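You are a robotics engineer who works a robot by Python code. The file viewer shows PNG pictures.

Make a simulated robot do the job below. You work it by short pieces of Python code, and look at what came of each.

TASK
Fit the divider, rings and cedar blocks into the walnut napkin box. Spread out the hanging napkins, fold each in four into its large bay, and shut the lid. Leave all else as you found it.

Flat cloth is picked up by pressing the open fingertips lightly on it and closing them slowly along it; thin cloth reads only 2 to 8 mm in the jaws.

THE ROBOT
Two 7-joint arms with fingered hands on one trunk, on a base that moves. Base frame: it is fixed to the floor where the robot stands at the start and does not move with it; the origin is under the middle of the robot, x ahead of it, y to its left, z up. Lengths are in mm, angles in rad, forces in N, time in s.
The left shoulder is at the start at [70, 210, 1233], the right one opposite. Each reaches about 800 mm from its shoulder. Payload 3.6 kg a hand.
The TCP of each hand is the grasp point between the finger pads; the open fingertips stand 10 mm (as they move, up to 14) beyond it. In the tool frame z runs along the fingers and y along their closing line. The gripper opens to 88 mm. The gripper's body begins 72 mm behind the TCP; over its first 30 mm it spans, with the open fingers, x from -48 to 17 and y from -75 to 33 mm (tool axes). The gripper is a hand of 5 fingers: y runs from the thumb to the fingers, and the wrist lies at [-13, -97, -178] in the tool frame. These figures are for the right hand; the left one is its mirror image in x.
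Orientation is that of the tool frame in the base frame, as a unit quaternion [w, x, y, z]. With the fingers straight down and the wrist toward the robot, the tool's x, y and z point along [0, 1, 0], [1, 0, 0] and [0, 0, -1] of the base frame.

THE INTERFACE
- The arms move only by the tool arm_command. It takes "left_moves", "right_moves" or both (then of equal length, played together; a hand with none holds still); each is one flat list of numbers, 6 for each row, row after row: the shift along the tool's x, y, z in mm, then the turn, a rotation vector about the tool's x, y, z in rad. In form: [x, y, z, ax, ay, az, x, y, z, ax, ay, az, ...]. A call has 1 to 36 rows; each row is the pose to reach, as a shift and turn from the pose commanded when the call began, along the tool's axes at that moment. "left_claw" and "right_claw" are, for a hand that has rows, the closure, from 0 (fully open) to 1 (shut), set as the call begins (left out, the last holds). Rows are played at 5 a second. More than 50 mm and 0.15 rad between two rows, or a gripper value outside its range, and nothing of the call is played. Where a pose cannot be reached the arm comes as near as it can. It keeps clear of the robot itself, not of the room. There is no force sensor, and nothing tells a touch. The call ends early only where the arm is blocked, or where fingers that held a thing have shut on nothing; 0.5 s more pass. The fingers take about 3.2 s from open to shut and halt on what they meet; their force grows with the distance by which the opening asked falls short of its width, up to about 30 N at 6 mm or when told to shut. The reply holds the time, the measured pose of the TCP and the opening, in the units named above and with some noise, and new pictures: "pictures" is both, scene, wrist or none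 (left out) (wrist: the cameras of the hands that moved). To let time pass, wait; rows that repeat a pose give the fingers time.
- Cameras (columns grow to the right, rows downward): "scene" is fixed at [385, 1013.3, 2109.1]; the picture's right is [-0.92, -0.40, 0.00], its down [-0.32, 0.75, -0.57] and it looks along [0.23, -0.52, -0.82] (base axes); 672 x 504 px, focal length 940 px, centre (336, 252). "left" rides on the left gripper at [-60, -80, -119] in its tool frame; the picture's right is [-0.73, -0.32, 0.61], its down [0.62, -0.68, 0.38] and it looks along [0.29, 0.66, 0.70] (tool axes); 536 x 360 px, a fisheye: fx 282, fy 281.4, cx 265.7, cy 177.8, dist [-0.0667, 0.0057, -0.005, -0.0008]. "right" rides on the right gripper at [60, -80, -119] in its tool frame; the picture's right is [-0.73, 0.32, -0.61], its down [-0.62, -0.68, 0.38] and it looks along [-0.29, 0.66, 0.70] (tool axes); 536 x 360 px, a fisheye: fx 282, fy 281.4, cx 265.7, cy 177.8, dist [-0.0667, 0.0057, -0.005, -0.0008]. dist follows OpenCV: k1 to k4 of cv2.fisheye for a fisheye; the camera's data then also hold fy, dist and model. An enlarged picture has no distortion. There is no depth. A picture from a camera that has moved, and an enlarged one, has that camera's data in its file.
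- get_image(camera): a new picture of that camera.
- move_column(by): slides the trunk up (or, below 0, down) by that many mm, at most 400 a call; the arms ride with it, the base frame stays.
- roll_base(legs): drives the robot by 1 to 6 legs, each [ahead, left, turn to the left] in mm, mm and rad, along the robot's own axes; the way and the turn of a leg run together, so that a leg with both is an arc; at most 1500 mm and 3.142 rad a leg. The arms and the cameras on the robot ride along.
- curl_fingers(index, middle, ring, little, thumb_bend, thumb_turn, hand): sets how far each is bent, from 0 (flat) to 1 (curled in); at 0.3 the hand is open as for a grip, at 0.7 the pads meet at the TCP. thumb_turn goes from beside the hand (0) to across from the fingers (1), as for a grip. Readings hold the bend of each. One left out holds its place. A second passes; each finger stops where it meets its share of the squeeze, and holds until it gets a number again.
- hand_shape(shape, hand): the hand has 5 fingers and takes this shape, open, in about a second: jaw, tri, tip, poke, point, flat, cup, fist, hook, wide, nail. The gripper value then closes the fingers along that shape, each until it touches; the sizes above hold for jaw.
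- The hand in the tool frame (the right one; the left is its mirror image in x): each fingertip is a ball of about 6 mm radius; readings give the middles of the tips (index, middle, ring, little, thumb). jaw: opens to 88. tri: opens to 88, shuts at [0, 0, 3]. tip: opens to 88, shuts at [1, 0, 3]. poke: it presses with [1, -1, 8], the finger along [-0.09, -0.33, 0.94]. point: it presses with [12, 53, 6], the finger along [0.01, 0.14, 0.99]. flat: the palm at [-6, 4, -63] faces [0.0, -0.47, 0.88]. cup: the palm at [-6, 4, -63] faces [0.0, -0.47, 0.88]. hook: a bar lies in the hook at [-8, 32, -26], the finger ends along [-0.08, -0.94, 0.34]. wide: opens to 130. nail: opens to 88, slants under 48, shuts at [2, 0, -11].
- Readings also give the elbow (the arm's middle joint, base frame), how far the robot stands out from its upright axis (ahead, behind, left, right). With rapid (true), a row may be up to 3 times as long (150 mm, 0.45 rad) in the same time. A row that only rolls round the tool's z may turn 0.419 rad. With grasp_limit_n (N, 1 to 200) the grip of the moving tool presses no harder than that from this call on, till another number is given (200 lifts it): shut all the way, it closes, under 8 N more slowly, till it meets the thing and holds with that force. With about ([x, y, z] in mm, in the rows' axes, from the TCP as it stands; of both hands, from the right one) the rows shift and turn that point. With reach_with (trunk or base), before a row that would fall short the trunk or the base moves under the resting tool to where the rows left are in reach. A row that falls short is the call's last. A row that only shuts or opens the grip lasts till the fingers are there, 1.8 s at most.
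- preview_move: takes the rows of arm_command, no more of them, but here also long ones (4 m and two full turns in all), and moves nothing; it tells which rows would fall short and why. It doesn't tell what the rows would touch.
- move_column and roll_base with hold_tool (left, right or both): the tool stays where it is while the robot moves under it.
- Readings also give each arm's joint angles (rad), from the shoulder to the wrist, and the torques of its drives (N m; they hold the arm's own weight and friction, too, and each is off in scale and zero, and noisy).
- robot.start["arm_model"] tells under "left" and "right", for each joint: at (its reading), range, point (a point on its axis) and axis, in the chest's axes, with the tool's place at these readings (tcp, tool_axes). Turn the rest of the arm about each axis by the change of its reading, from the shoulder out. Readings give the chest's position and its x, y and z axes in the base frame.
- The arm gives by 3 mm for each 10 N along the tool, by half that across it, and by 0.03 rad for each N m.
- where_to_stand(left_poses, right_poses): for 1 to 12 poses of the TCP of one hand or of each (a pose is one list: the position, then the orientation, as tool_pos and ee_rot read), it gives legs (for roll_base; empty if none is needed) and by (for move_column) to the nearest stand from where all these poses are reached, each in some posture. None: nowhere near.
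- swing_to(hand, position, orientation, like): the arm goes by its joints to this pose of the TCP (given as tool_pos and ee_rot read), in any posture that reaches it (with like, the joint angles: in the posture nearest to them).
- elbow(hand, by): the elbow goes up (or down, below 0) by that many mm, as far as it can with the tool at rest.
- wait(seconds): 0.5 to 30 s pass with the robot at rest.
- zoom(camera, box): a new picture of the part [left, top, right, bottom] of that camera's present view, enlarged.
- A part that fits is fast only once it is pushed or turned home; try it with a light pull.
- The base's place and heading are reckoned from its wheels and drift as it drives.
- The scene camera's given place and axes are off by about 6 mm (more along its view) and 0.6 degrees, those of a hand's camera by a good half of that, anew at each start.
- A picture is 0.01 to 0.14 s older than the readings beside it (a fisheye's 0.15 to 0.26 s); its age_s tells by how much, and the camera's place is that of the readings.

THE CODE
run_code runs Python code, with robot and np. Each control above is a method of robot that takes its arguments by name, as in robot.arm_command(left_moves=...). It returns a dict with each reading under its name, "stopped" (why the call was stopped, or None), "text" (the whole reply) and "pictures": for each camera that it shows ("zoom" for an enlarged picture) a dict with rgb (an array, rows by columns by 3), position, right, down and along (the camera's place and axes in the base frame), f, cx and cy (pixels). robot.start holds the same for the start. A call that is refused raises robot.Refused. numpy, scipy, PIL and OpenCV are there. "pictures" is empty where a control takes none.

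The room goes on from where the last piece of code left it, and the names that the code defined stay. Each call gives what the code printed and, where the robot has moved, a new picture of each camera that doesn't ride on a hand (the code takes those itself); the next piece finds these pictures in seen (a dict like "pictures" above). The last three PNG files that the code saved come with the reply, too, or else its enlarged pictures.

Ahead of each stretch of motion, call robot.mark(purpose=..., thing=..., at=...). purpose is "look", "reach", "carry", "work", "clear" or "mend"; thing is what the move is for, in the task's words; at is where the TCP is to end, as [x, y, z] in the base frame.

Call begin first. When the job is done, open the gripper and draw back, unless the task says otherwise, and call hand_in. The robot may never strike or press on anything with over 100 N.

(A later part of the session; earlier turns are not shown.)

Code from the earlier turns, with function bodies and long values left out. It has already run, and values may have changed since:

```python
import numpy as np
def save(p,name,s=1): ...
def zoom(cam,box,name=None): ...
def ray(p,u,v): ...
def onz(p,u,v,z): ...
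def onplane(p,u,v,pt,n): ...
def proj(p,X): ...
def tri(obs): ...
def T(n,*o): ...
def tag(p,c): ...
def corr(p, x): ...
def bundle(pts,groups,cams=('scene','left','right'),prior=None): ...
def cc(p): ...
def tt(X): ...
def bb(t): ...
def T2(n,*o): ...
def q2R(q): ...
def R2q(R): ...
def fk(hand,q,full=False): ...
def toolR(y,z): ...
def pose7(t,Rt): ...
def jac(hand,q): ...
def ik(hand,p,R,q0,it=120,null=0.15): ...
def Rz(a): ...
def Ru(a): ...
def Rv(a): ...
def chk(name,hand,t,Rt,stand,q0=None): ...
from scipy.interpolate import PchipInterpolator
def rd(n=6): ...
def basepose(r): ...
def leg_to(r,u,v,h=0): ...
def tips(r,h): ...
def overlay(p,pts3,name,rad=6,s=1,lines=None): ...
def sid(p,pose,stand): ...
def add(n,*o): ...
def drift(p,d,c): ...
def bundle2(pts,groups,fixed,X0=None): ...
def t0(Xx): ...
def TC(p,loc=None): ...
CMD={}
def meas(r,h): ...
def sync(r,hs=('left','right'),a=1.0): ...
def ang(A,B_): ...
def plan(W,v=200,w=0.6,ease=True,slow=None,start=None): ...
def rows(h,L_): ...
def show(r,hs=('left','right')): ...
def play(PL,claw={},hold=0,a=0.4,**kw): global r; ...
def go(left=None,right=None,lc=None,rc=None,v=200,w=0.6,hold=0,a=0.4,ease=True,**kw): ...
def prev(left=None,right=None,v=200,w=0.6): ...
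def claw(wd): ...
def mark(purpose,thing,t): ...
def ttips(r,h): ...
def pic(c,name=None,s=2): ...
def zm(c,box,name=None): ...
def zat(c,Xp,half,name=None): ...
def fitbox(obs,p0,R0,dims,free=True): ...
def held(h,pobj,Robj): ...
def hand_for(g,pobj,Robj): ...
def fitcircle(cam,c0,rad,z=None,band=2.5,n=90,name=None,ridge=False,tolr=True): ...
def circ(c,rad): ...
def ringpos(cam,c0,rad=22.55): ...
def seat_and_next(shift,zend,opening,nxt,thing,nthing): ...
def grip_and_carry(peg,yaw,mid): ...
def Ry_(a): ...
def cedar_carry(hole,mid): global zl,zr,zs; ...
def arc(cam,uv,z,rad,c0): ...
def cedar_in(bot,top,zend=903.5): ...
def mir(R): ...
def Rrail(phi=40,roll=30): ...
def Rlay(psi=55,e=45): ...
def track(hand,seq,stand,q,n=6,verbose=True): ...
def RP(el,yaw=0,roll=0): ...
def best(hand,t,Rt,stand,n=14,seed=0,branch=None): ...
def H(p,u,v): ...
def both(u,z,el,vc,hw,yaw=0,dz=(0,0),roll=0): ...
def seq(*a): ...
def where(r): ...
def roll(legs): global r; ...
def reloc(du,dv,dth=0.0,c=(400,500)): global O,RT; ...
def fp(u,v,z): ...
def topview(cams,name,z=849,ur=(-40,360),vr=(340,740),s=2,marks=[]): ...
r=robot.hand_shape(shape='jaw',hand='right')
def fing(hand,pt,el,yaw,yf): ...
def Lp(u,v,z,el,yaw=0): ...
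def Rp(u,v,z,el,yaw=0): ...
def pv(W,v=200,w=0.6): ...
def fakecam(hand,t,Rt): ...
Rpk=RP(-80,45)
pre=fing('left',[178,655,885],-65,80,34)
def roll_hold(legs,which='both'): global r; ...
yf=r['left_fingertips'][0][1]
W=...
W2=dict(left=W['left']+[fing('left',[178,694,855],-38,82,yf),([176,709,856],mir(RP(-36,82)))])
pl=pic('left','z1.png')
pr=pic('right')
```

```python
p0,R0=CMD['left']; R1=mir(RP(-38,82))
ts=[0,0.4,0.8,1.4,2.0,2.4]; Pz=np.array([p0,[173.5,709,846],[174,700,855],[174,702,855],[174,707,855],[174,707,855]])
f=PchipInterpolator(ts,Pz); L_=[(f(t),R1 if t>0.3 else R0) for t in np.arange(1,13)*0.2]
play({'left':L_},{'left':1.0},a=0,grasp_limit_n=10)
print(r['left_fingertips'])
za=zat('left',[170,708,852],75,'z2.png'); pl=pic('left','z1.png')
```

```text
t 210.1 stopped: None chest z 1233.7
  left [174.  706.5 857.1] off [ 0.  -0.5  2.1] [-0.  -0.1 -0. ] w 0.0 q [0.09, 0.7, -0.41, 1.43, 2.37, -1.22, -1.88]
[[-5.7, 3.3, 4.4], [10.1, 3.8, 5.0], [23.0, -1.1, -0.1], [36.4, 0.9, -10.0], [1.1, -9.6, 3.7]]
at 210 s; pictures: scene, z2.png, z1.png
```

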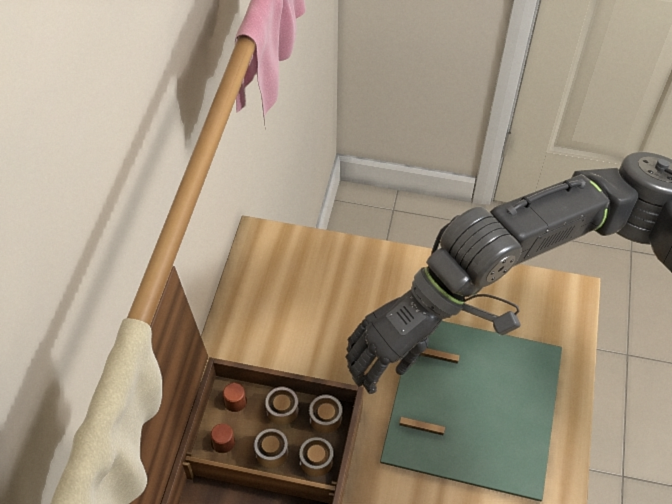

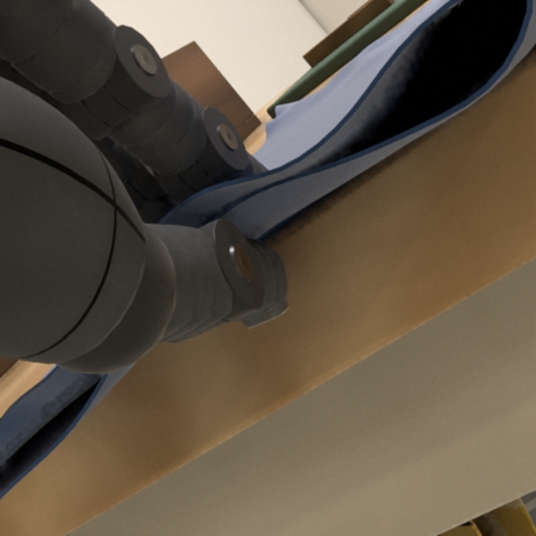

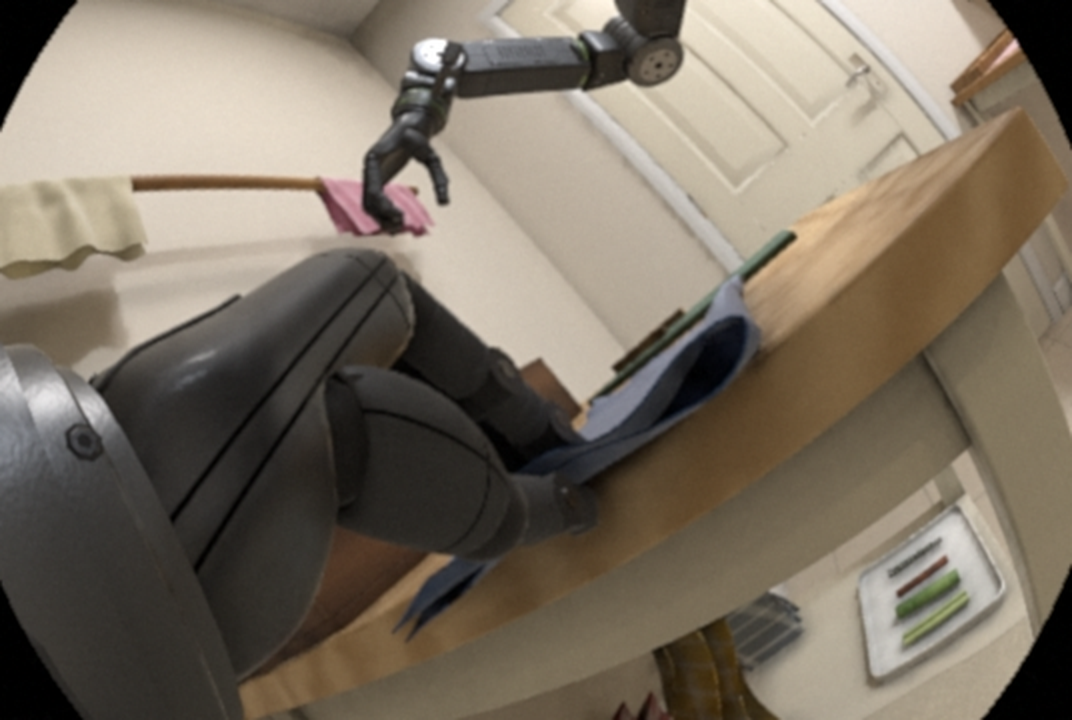

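```python
mark('carry','blue napkin',[385,570,1190])
go(left=[([174,708,872],R1),([178,650,945],mir(RP(-52,78)))],v=[60,120],w=0.5)
print(r['left_fingertips'])
pl=pic('left','z1.png'); pr=pic('right','z2.png')
```

```text
t 212.3 stopped: None chest z 1233.6
  left [177.7 649.6 945.5] off [-0.3 -0.4  0.5] [-0.2  0.1 -0.2] w 0.0 q [0.21, 0.92, -0.57, 1.96, 2.06, -0.75, -1.29]
[[-6.8, 1.8, 4.1], [8.6, 1.3, 5.3], [23.0, -1.1, -0.1], [36.4, 0.9, -10.0], [0.9, -7.4, 2.7]]
at 213 s; pictures: scene, z1.png, z2.png
```

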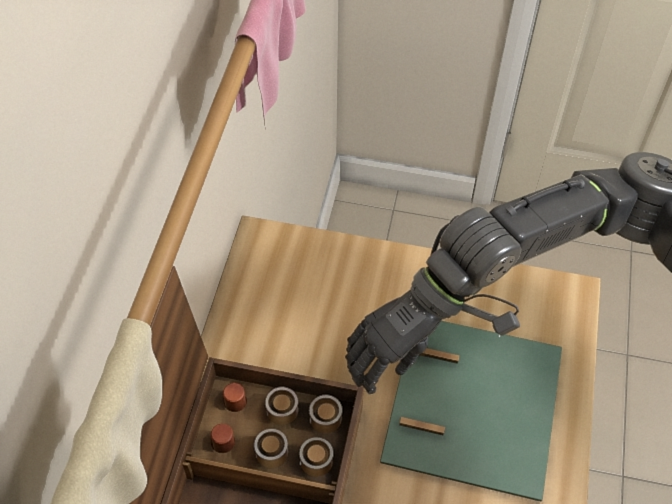

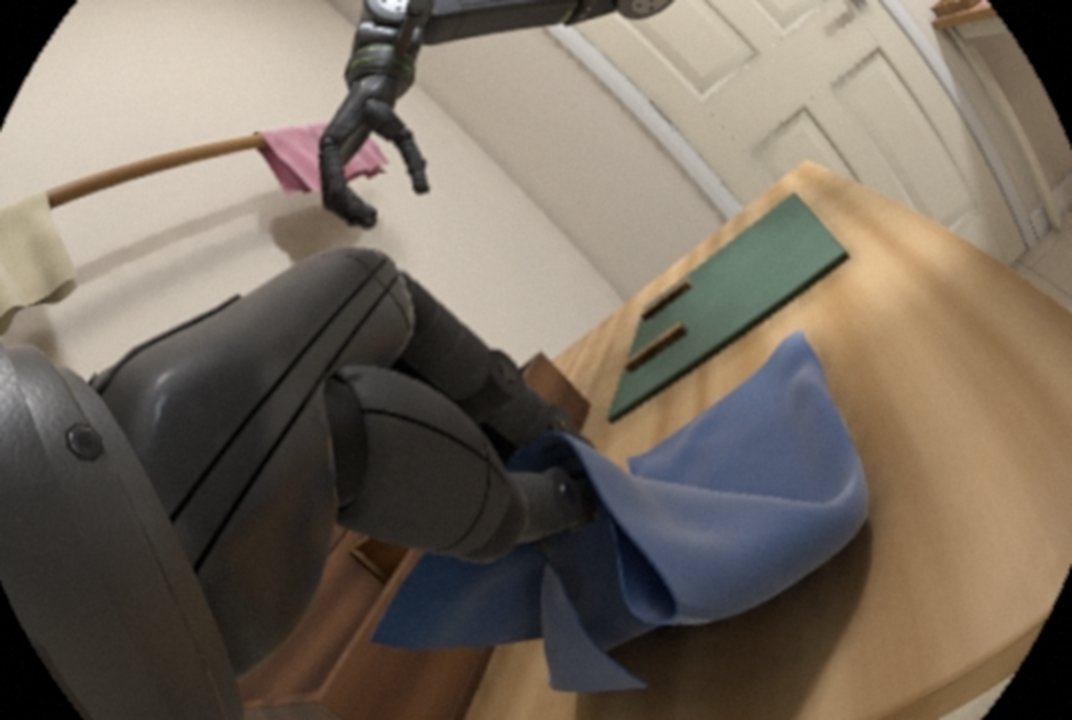

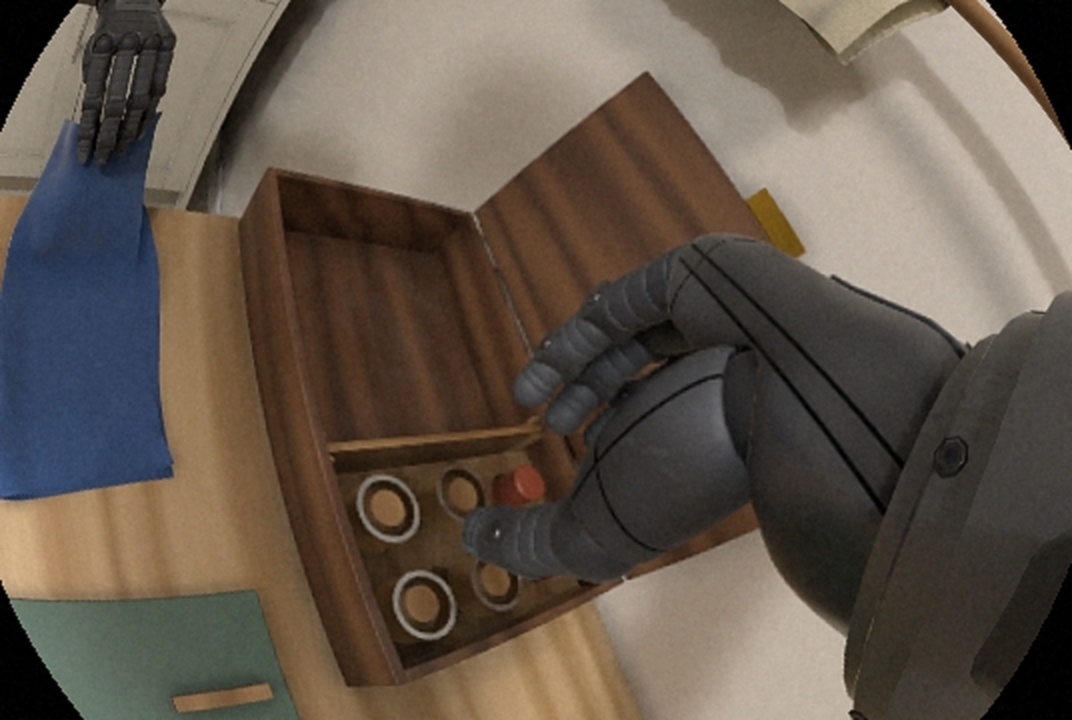

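```python
za=zm('left',[200,190,370,360],'z1.png'); zb=zm('right',[0,30,110,170],'z2.png')
```

```text
at 213 s; pictures: z1.png, z2.png
```

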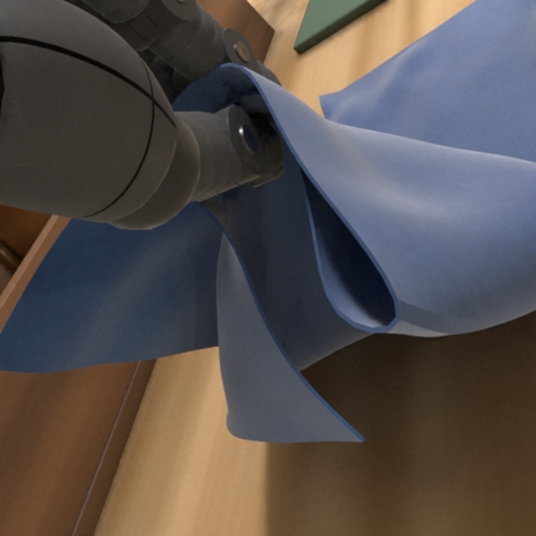

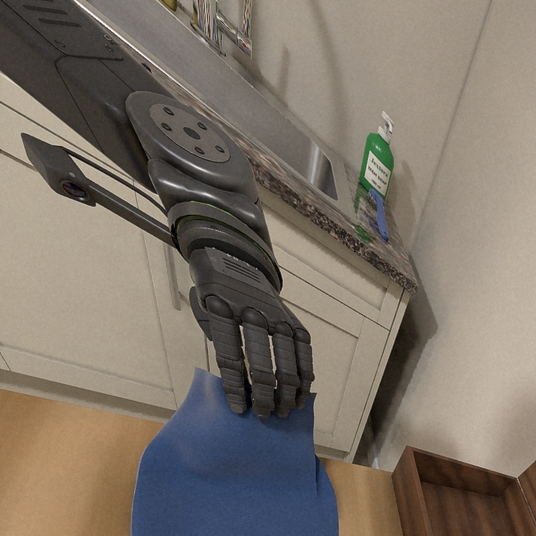

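```python
def Lq(u,v,z,el,yaw=82): return ([u,v,z],mir(RP(el,yaw)))
W=dict(left=[Lq(178,700,945,-52),Lq(178,733,948,-55),Lq(178,712,975,-68),Lq(180,660,962,-82,84)])
print(pv(W))
mark('work','blue napkin',[180,592,875])
go(**W,v=90,w=0.4)
print(r['left_fingertips'])
pl=pic('left','z1.png'); pr=pic('right'); topview([pl,pr],'z3.png',s=1.5,vr=(400,800)); zb=zm('right',[0,40,130,220],'z2.png')
```

```text
(9, ['every row is in reach'])
t 216.0 stopped: None chest z 1233.2
  left [180.4 660.  961.7] off [ 0.4  0.  -0.3] [0.2 0.1 0. ] w 0.0 q [0.64, 0.92, -0.81, 2.07, 1.54, -1.11, -0.64]
[[-6.8, 1.8, 4.1], [8.6, 1.3, 5.3], [23.0, -1.1, -0.1], [36.4, 0.9, -10.0], [0.9, -7.4, 2.7]]
at 216 s; pictures: scene, z1.png, z3.png, z2.png
```

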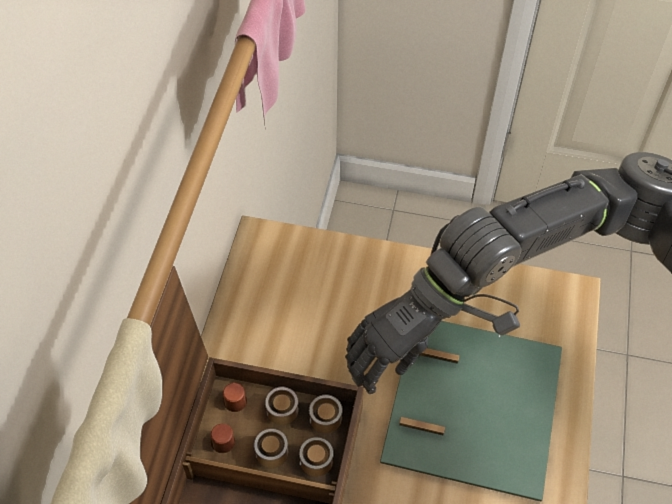

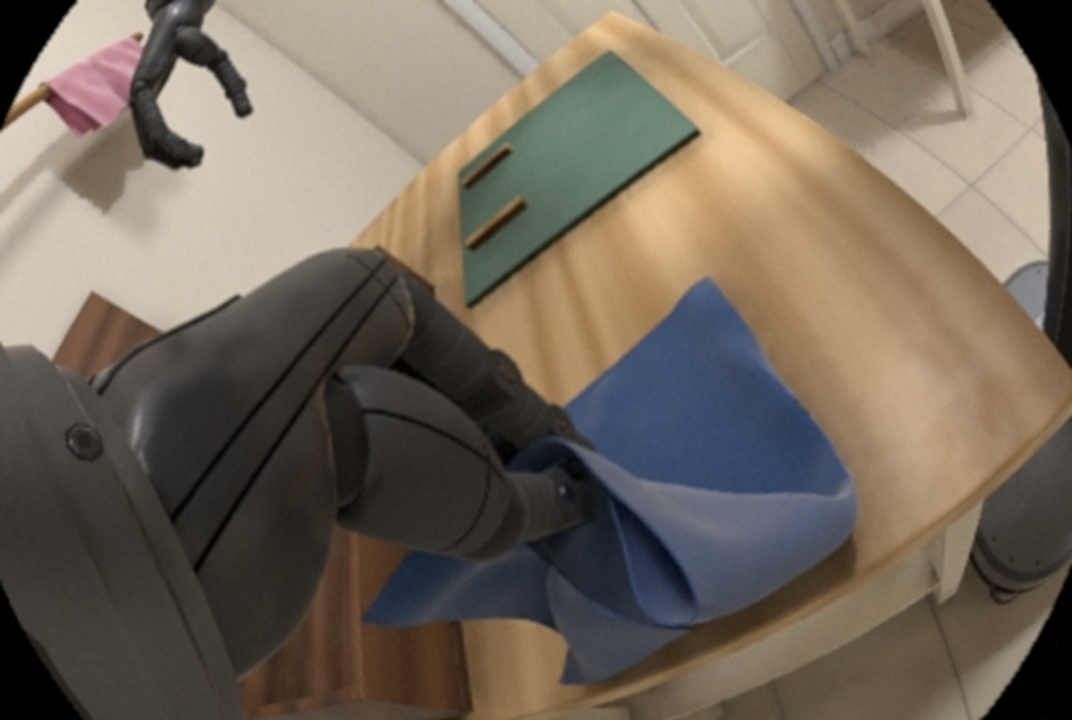

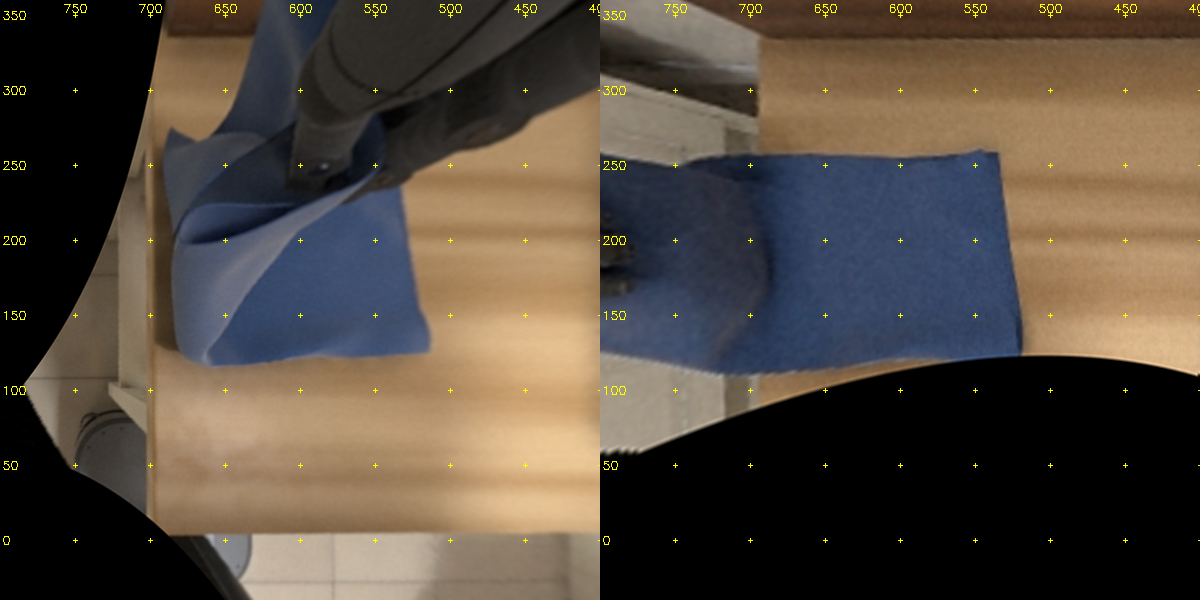

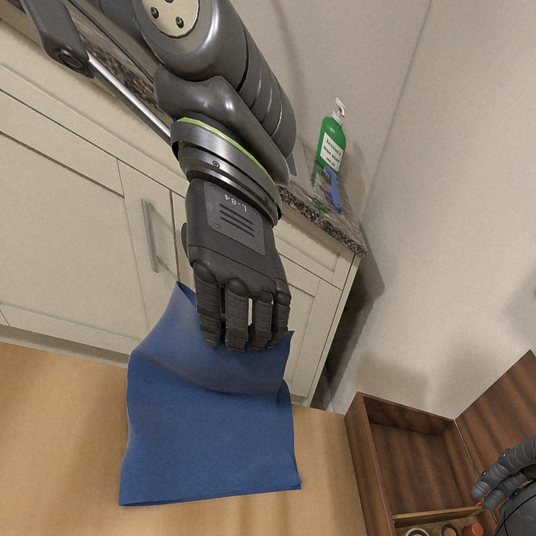

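```python
W=dict(left=[Lq(181,620,942,-90,86),Lq(183,582,912,-97,88),Lq(184,556,890,-100,88)])
print(pv(W))
go(**W,v=80,w=0.4)
pl=pic('left','z1.png'); pr=pic('right'); topview([pl,pr],'z3.png',s=1.5,vr=(400,800)); zb=zm('right',[0,60,130,260],'z2.png')
```

```text
(6, ['every row is in reach'])
t 219.0 stopped: None chest z 1233.7
  left [183.8 555.5 889.8] off [-0.2 -0.5 -0.2] [ 0.2 -0.2 -0. ] w 0.0 q [0.95, 0.52, -1.31, 1.86, 1.18, -1.19, -0.32]
at 219 s; pictures: scene, z1.png, z3.png, z2.png
```

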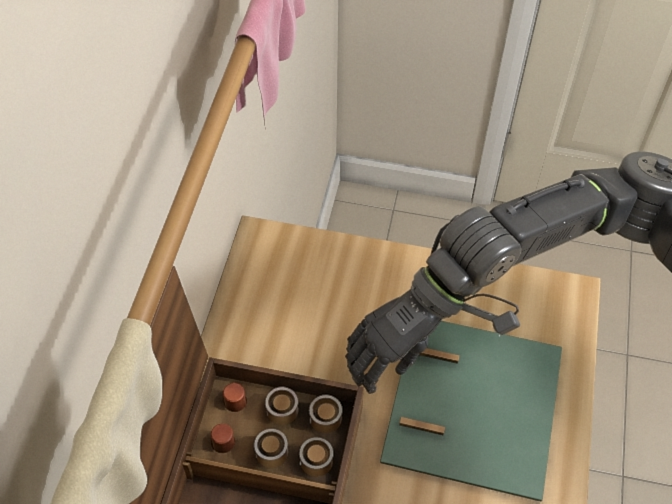

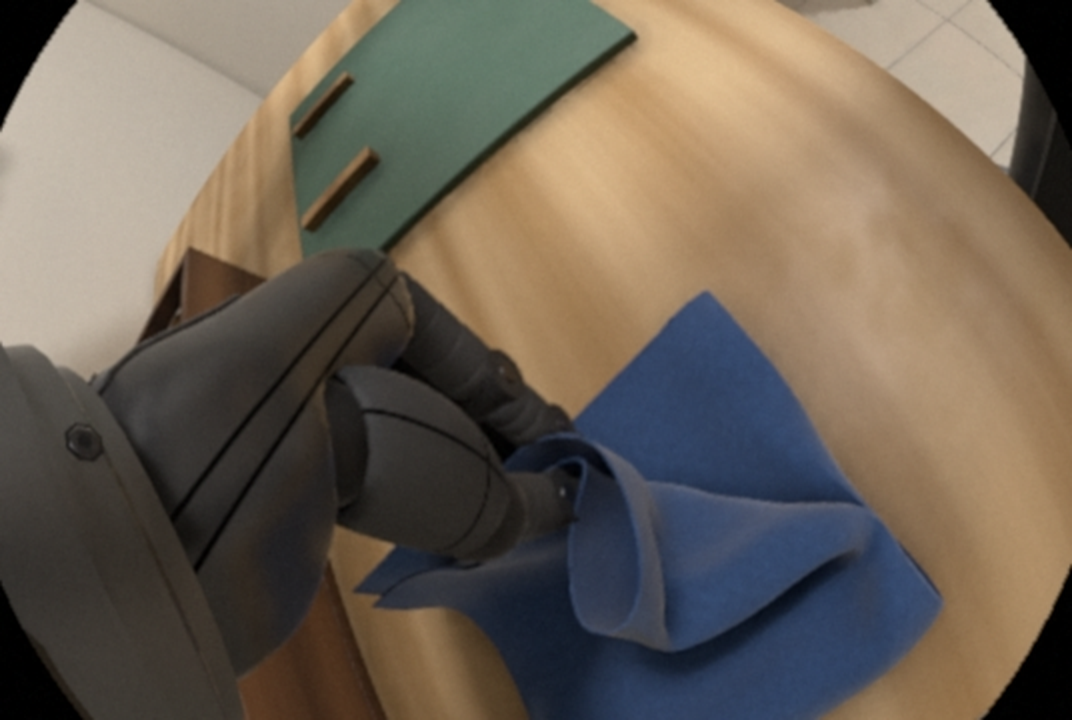

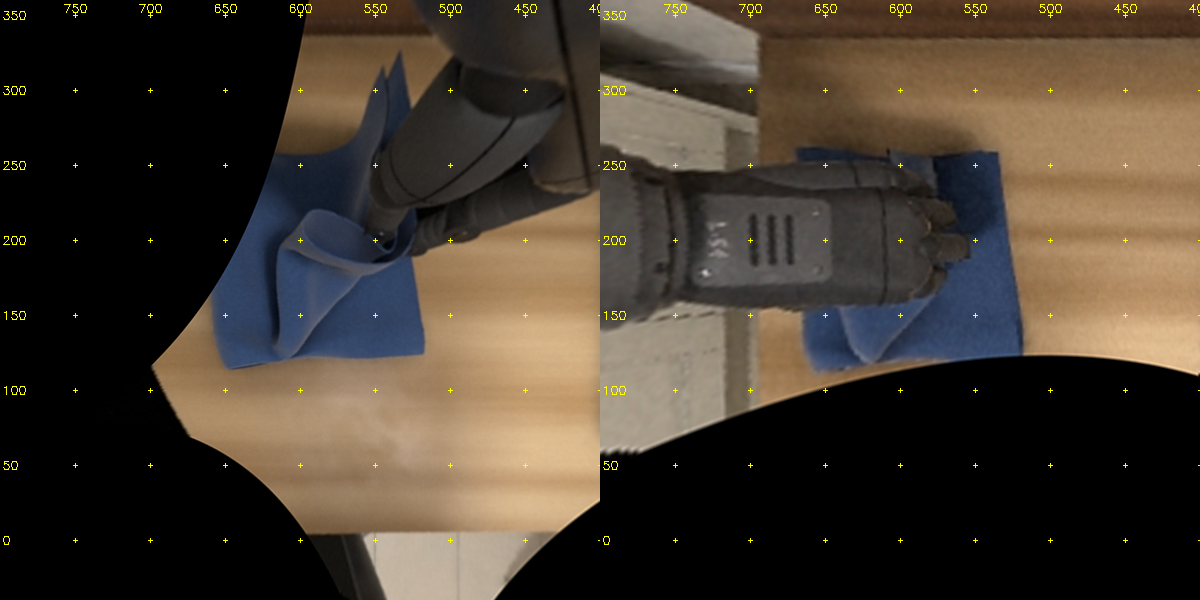

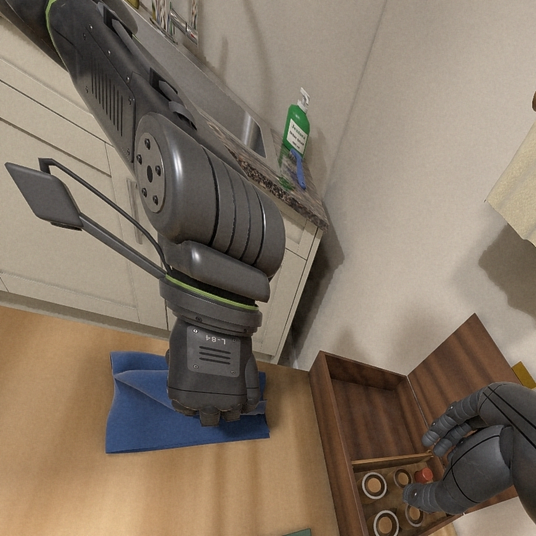

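```python
go(left=[Lq(184,548,873,-102,88)],v=40,a=0)
mark('clear','blue napkin',[184,548,873])
go(left=[(None,None)],lc=claw(36),a=0)
pl=pic('left','z1.png'); pr=pic('right'); topview([pl,pr],'z3.png',s=1.5,vr=(400,800)); zb=zat('right',[190,580,870],60,'z2.png')
```

```text
t 220.4 stopped: None chest z 1233.7
  left [184.1 547.9 873.3] off [ 0.1 -0.1  0.3] [-0.2  0.2 -0.1] w 0.0 q [0.94, 0.48, -1.34, 1.8, 1.15, -1.19, -0.32]
t 221.6 stopped: None chest z 1233.7
  left [184.1 547.7 873.5] off [ 0.1 -0.3  0.5] [-0.3  0.1 -0.1] w 36.1 q [0.94, 0.48, -1.34, 1.8, 1.15, -1.19, -0.32]
at 222 s; pictures: scene, z1.png, z3.png, z2.png
```

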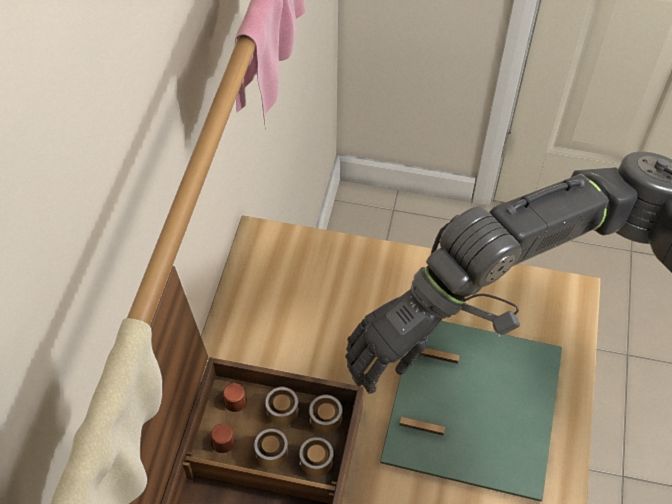

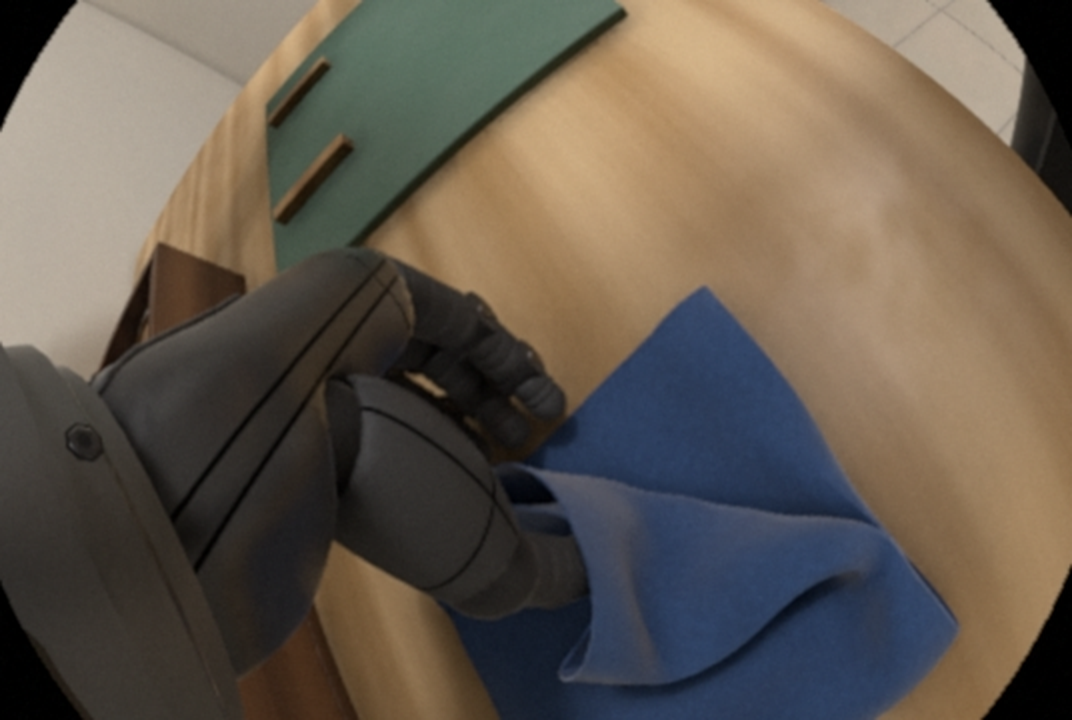

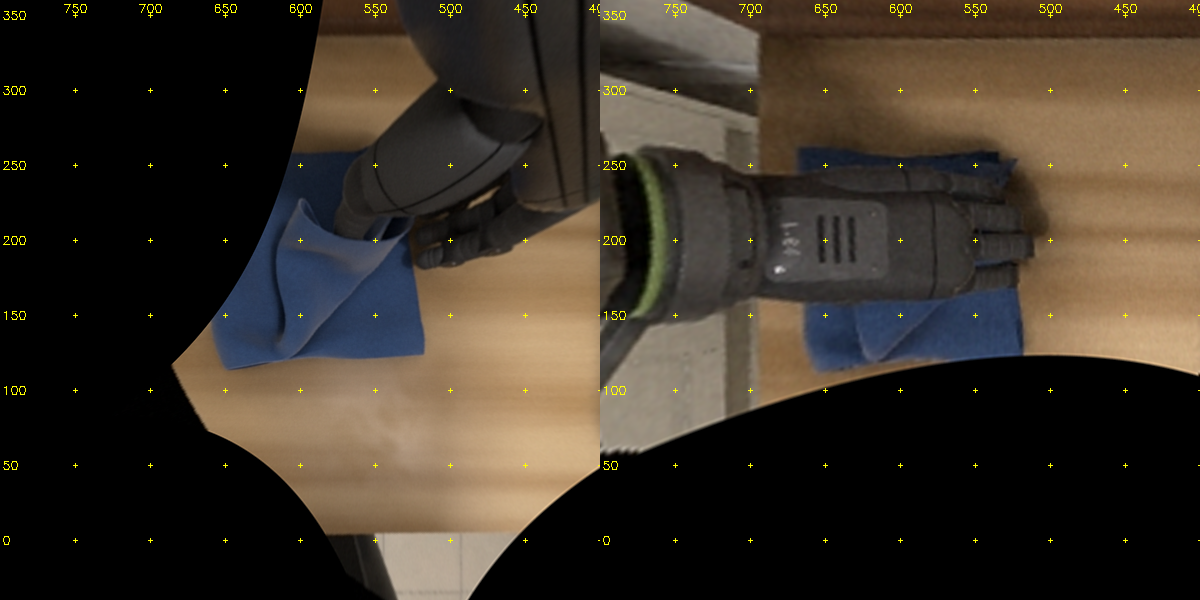

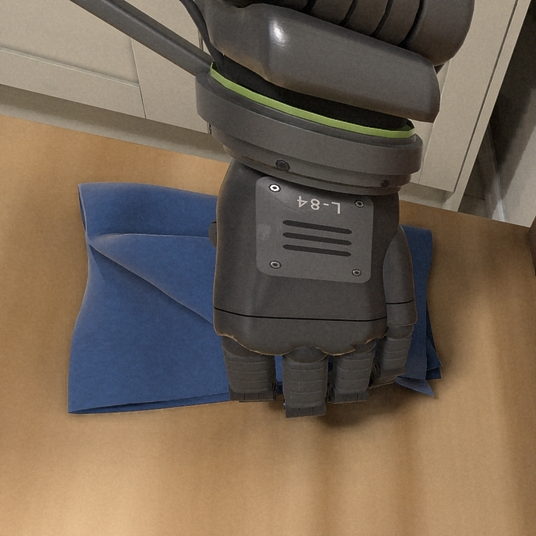

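```python
W=dict(left=[Lq(164,539,875,-102,88),Lq(143,506,880,-100,88),Lq(140,498,893,-98,88),Lq(160,560,960,-85,84)])
print(pv(W))
go(**W,v=[50,50,50,120],w=0.4)
pl=pic('left','z1.png'); pr=pic('right'); topview([pl,pr],'z3.png',z=855,s=1.5,vr=(400,800)); zb=zat('right',[190,580,870],60,'z2.png')
```

```text
(7, ['every row is in reach'])
t 225.4 stopped: None chest z 1233.7
  left [160.  560.  960.3] off [-0.  -0.   0.3] [ 0.2 -0.   0. ] w 36.1 q [0.88, 0.7, -1.14, 2.11, 1.27, -1.06, -0.25]
at 225 s; pictures: scene, z1.png, z3.png, z2.png
```

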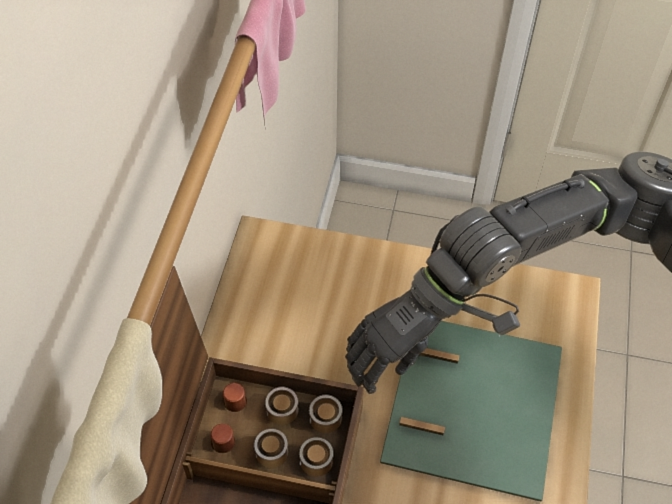

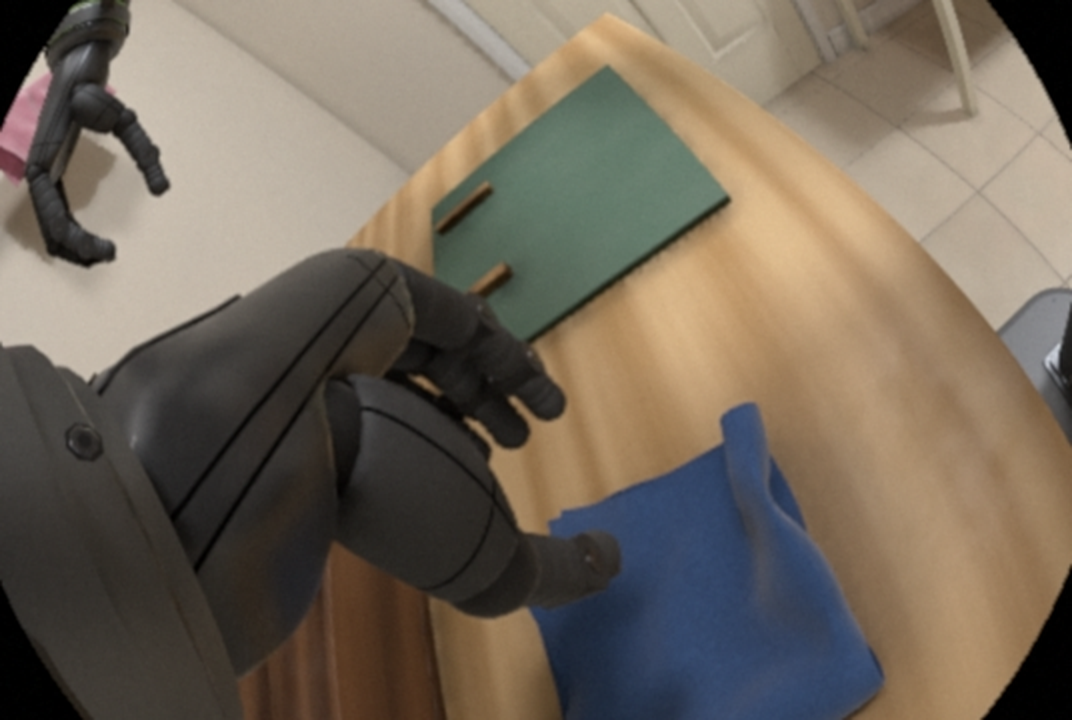

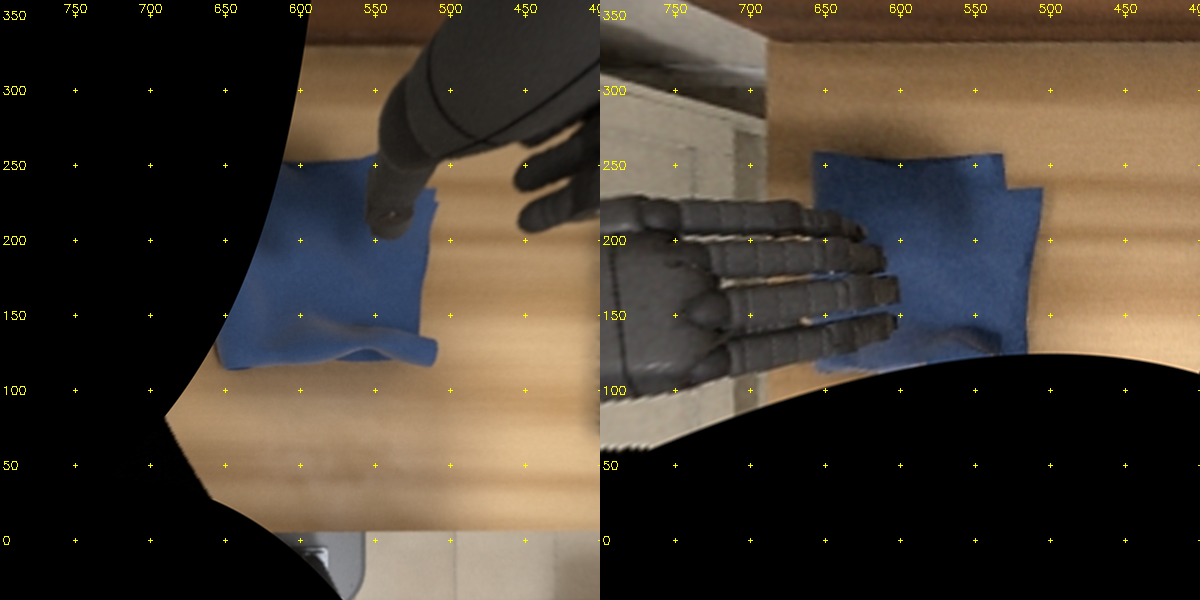

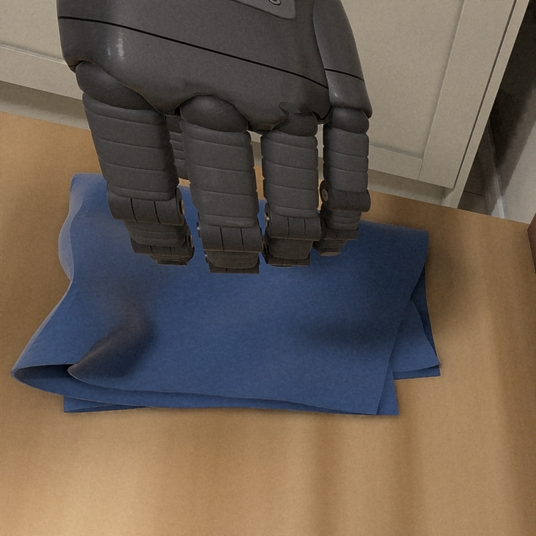

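```python
yf=r['left_fingertips'][0][1]
W=dict(left=[fing('left',[205,520,890],-104,88,yf),fing('left',[212,514,866],-108,88,yf),fing('left',[212,514,855.2],-108,88,yf),fing('left',[225,520,855.2],-108,88,yf),fing('left',[237,532,856],-108,88,yf),fing('left',[237,532,872],-108,88,yf),Lq(215,590,930,-90,86)])
print(pv(W))
mark('mend','blue napkin',W['left'][4][0])
go(**W,v=[110,70,30,22,22,50,110],w=0.5)
pl=pic('left','z1.png'); pr=pic('right'); topview([pl,pr],'z3.png',z=853,s=1.5,vr=(400,800)); zb=zat('right',[190,580,870],60,'z2.png')
```

```text
(11, ['every row is in reach'])
t 230.2 stopped: None chest z 1233.6
  left [215.2 590.2 930.3] off [0.2 0.2 0.3] [-0.  -0.1 -0.1] w 36.1 q [1.03, 0.7, -1.29, 1.86, 1.44, -1.02, -0.48]
at 230 s; pictures: scene, z1.png, z3.png, z2.png
```

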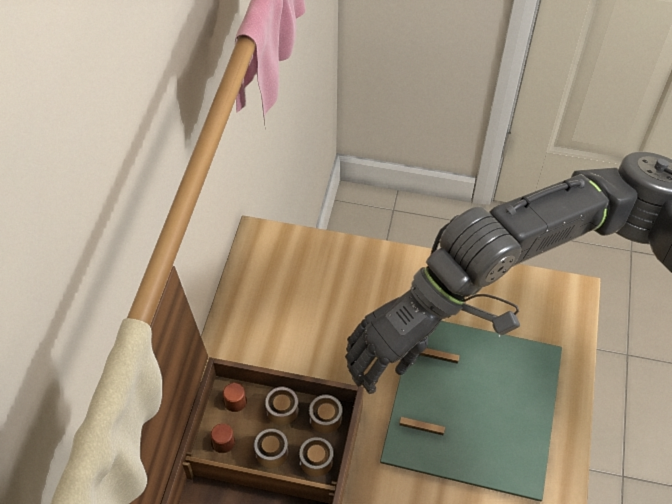

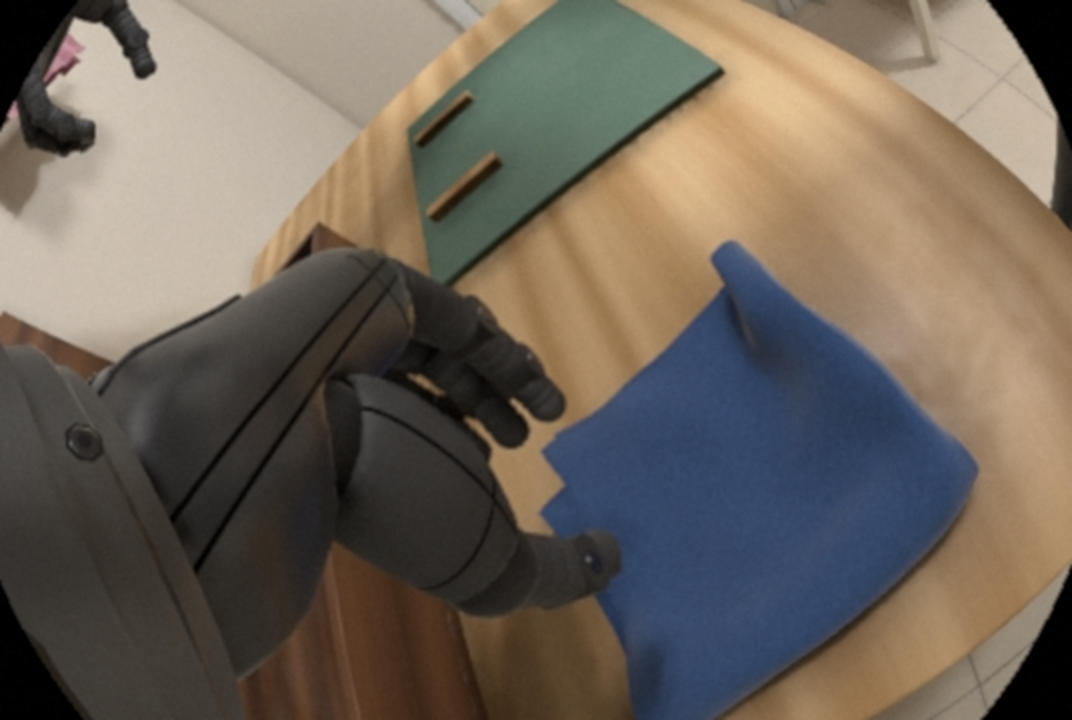

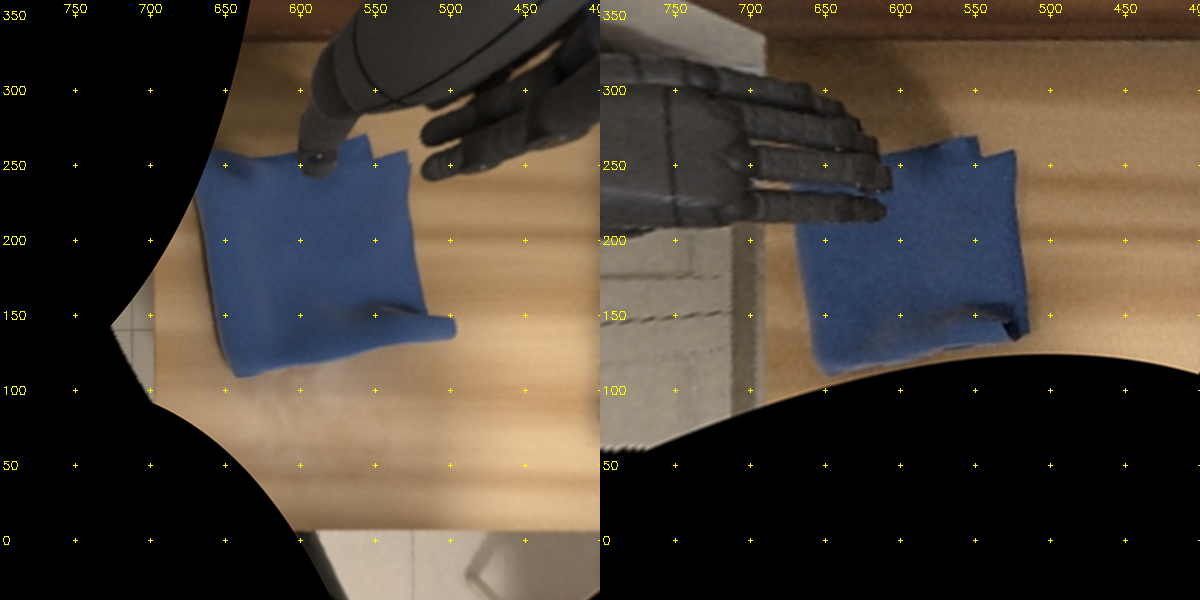

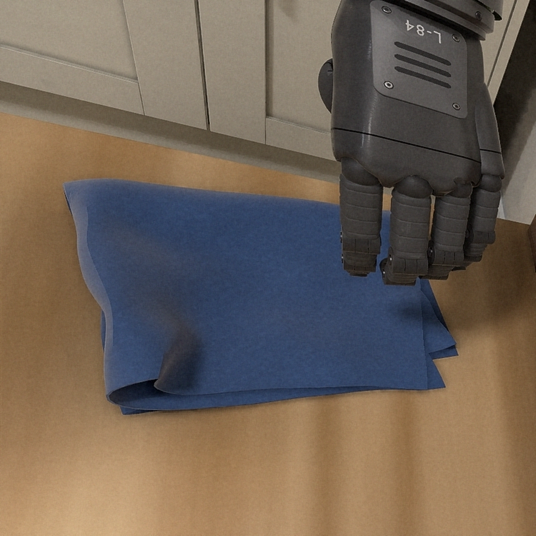

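```python
yf=34.3
W=dict(left=[fing('left',[190,628,890],-72,80,yf),fing('left',[190,628,857.5],-68,80,yf),fing('left',[188,660,857.5],-60,81,yf),fing('left',[186,694,857],-40,82,yf)])
print(pv(W))
mark('reach','blue napkin',[182,707,857])
go(**W,lc=claw(58),v=[60,35,35,35],w=0.35,a=0)
print(ttips(r,'left'))
pl=pic('left','z1.png'); za=zat('left',[178,712,850],75,'z2.png'); pr=pic('right'); topview([pr],'z3.png',z=853,s=1.5,vr=(400,800))
```

```text
(11, ['every row is in reach'])
t 234.0 stopped: stopped in row 15 (left hand): the arm was blocked; the commanded pose is now the measured one chest z 1233.5
  left [184.  663.3 870.7] off [  3.4 -54.5  38. ] [30.2  4.7  2.3] w 58.3 q [0.61, 1.0, -1.11, 1.87, 1.85, -0.63, -1.1]
time_s: 234.0
left_tool_pos: [361.5, 761.0, 870.7]
left_ee_rot: [0.165, 0.967, 0.191, 0.034]
left_gripper_width: 58.3
left_shape: jaw
left_bend: [0.45, 0.46, 0.45, 0.46, 0.42, 0.99]
left_fingertips: [[-4.8, 33.1, 4.0], [9.4, 32.3, 2.6], [22.9, 34.5, 0.2], [35.3, 34.9, -11.1], [-1.5, -33.9, 3.6]]
left_joint angles: [0.607, 0.998, -1.114, 1.871, 1.852, -0.634, -1.1]
left_joint torques: [10.47, 4.53, 6.13, 0.79, -0.17, 0.3, -0.08]
left_elbow: [69.0, 1045.0, 1086.0]
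right_tool_pos: [535.2, 507.2, 1100.2]
right_ee_rot: [0.025, 0.281, 0.956, 0.085]
right_gripper_width: 33.0
right_shape: jaw
right_be
[[185.1 630.4 877.9]
 [198.8 634.2 879. ]
 [212.3 635.3 882. ]
 [223.9 640.9 892.9]
 [177.1 693.4 856. ]]
at 234 s; pictures: scene, z1.png, z2.png, z3.png
```

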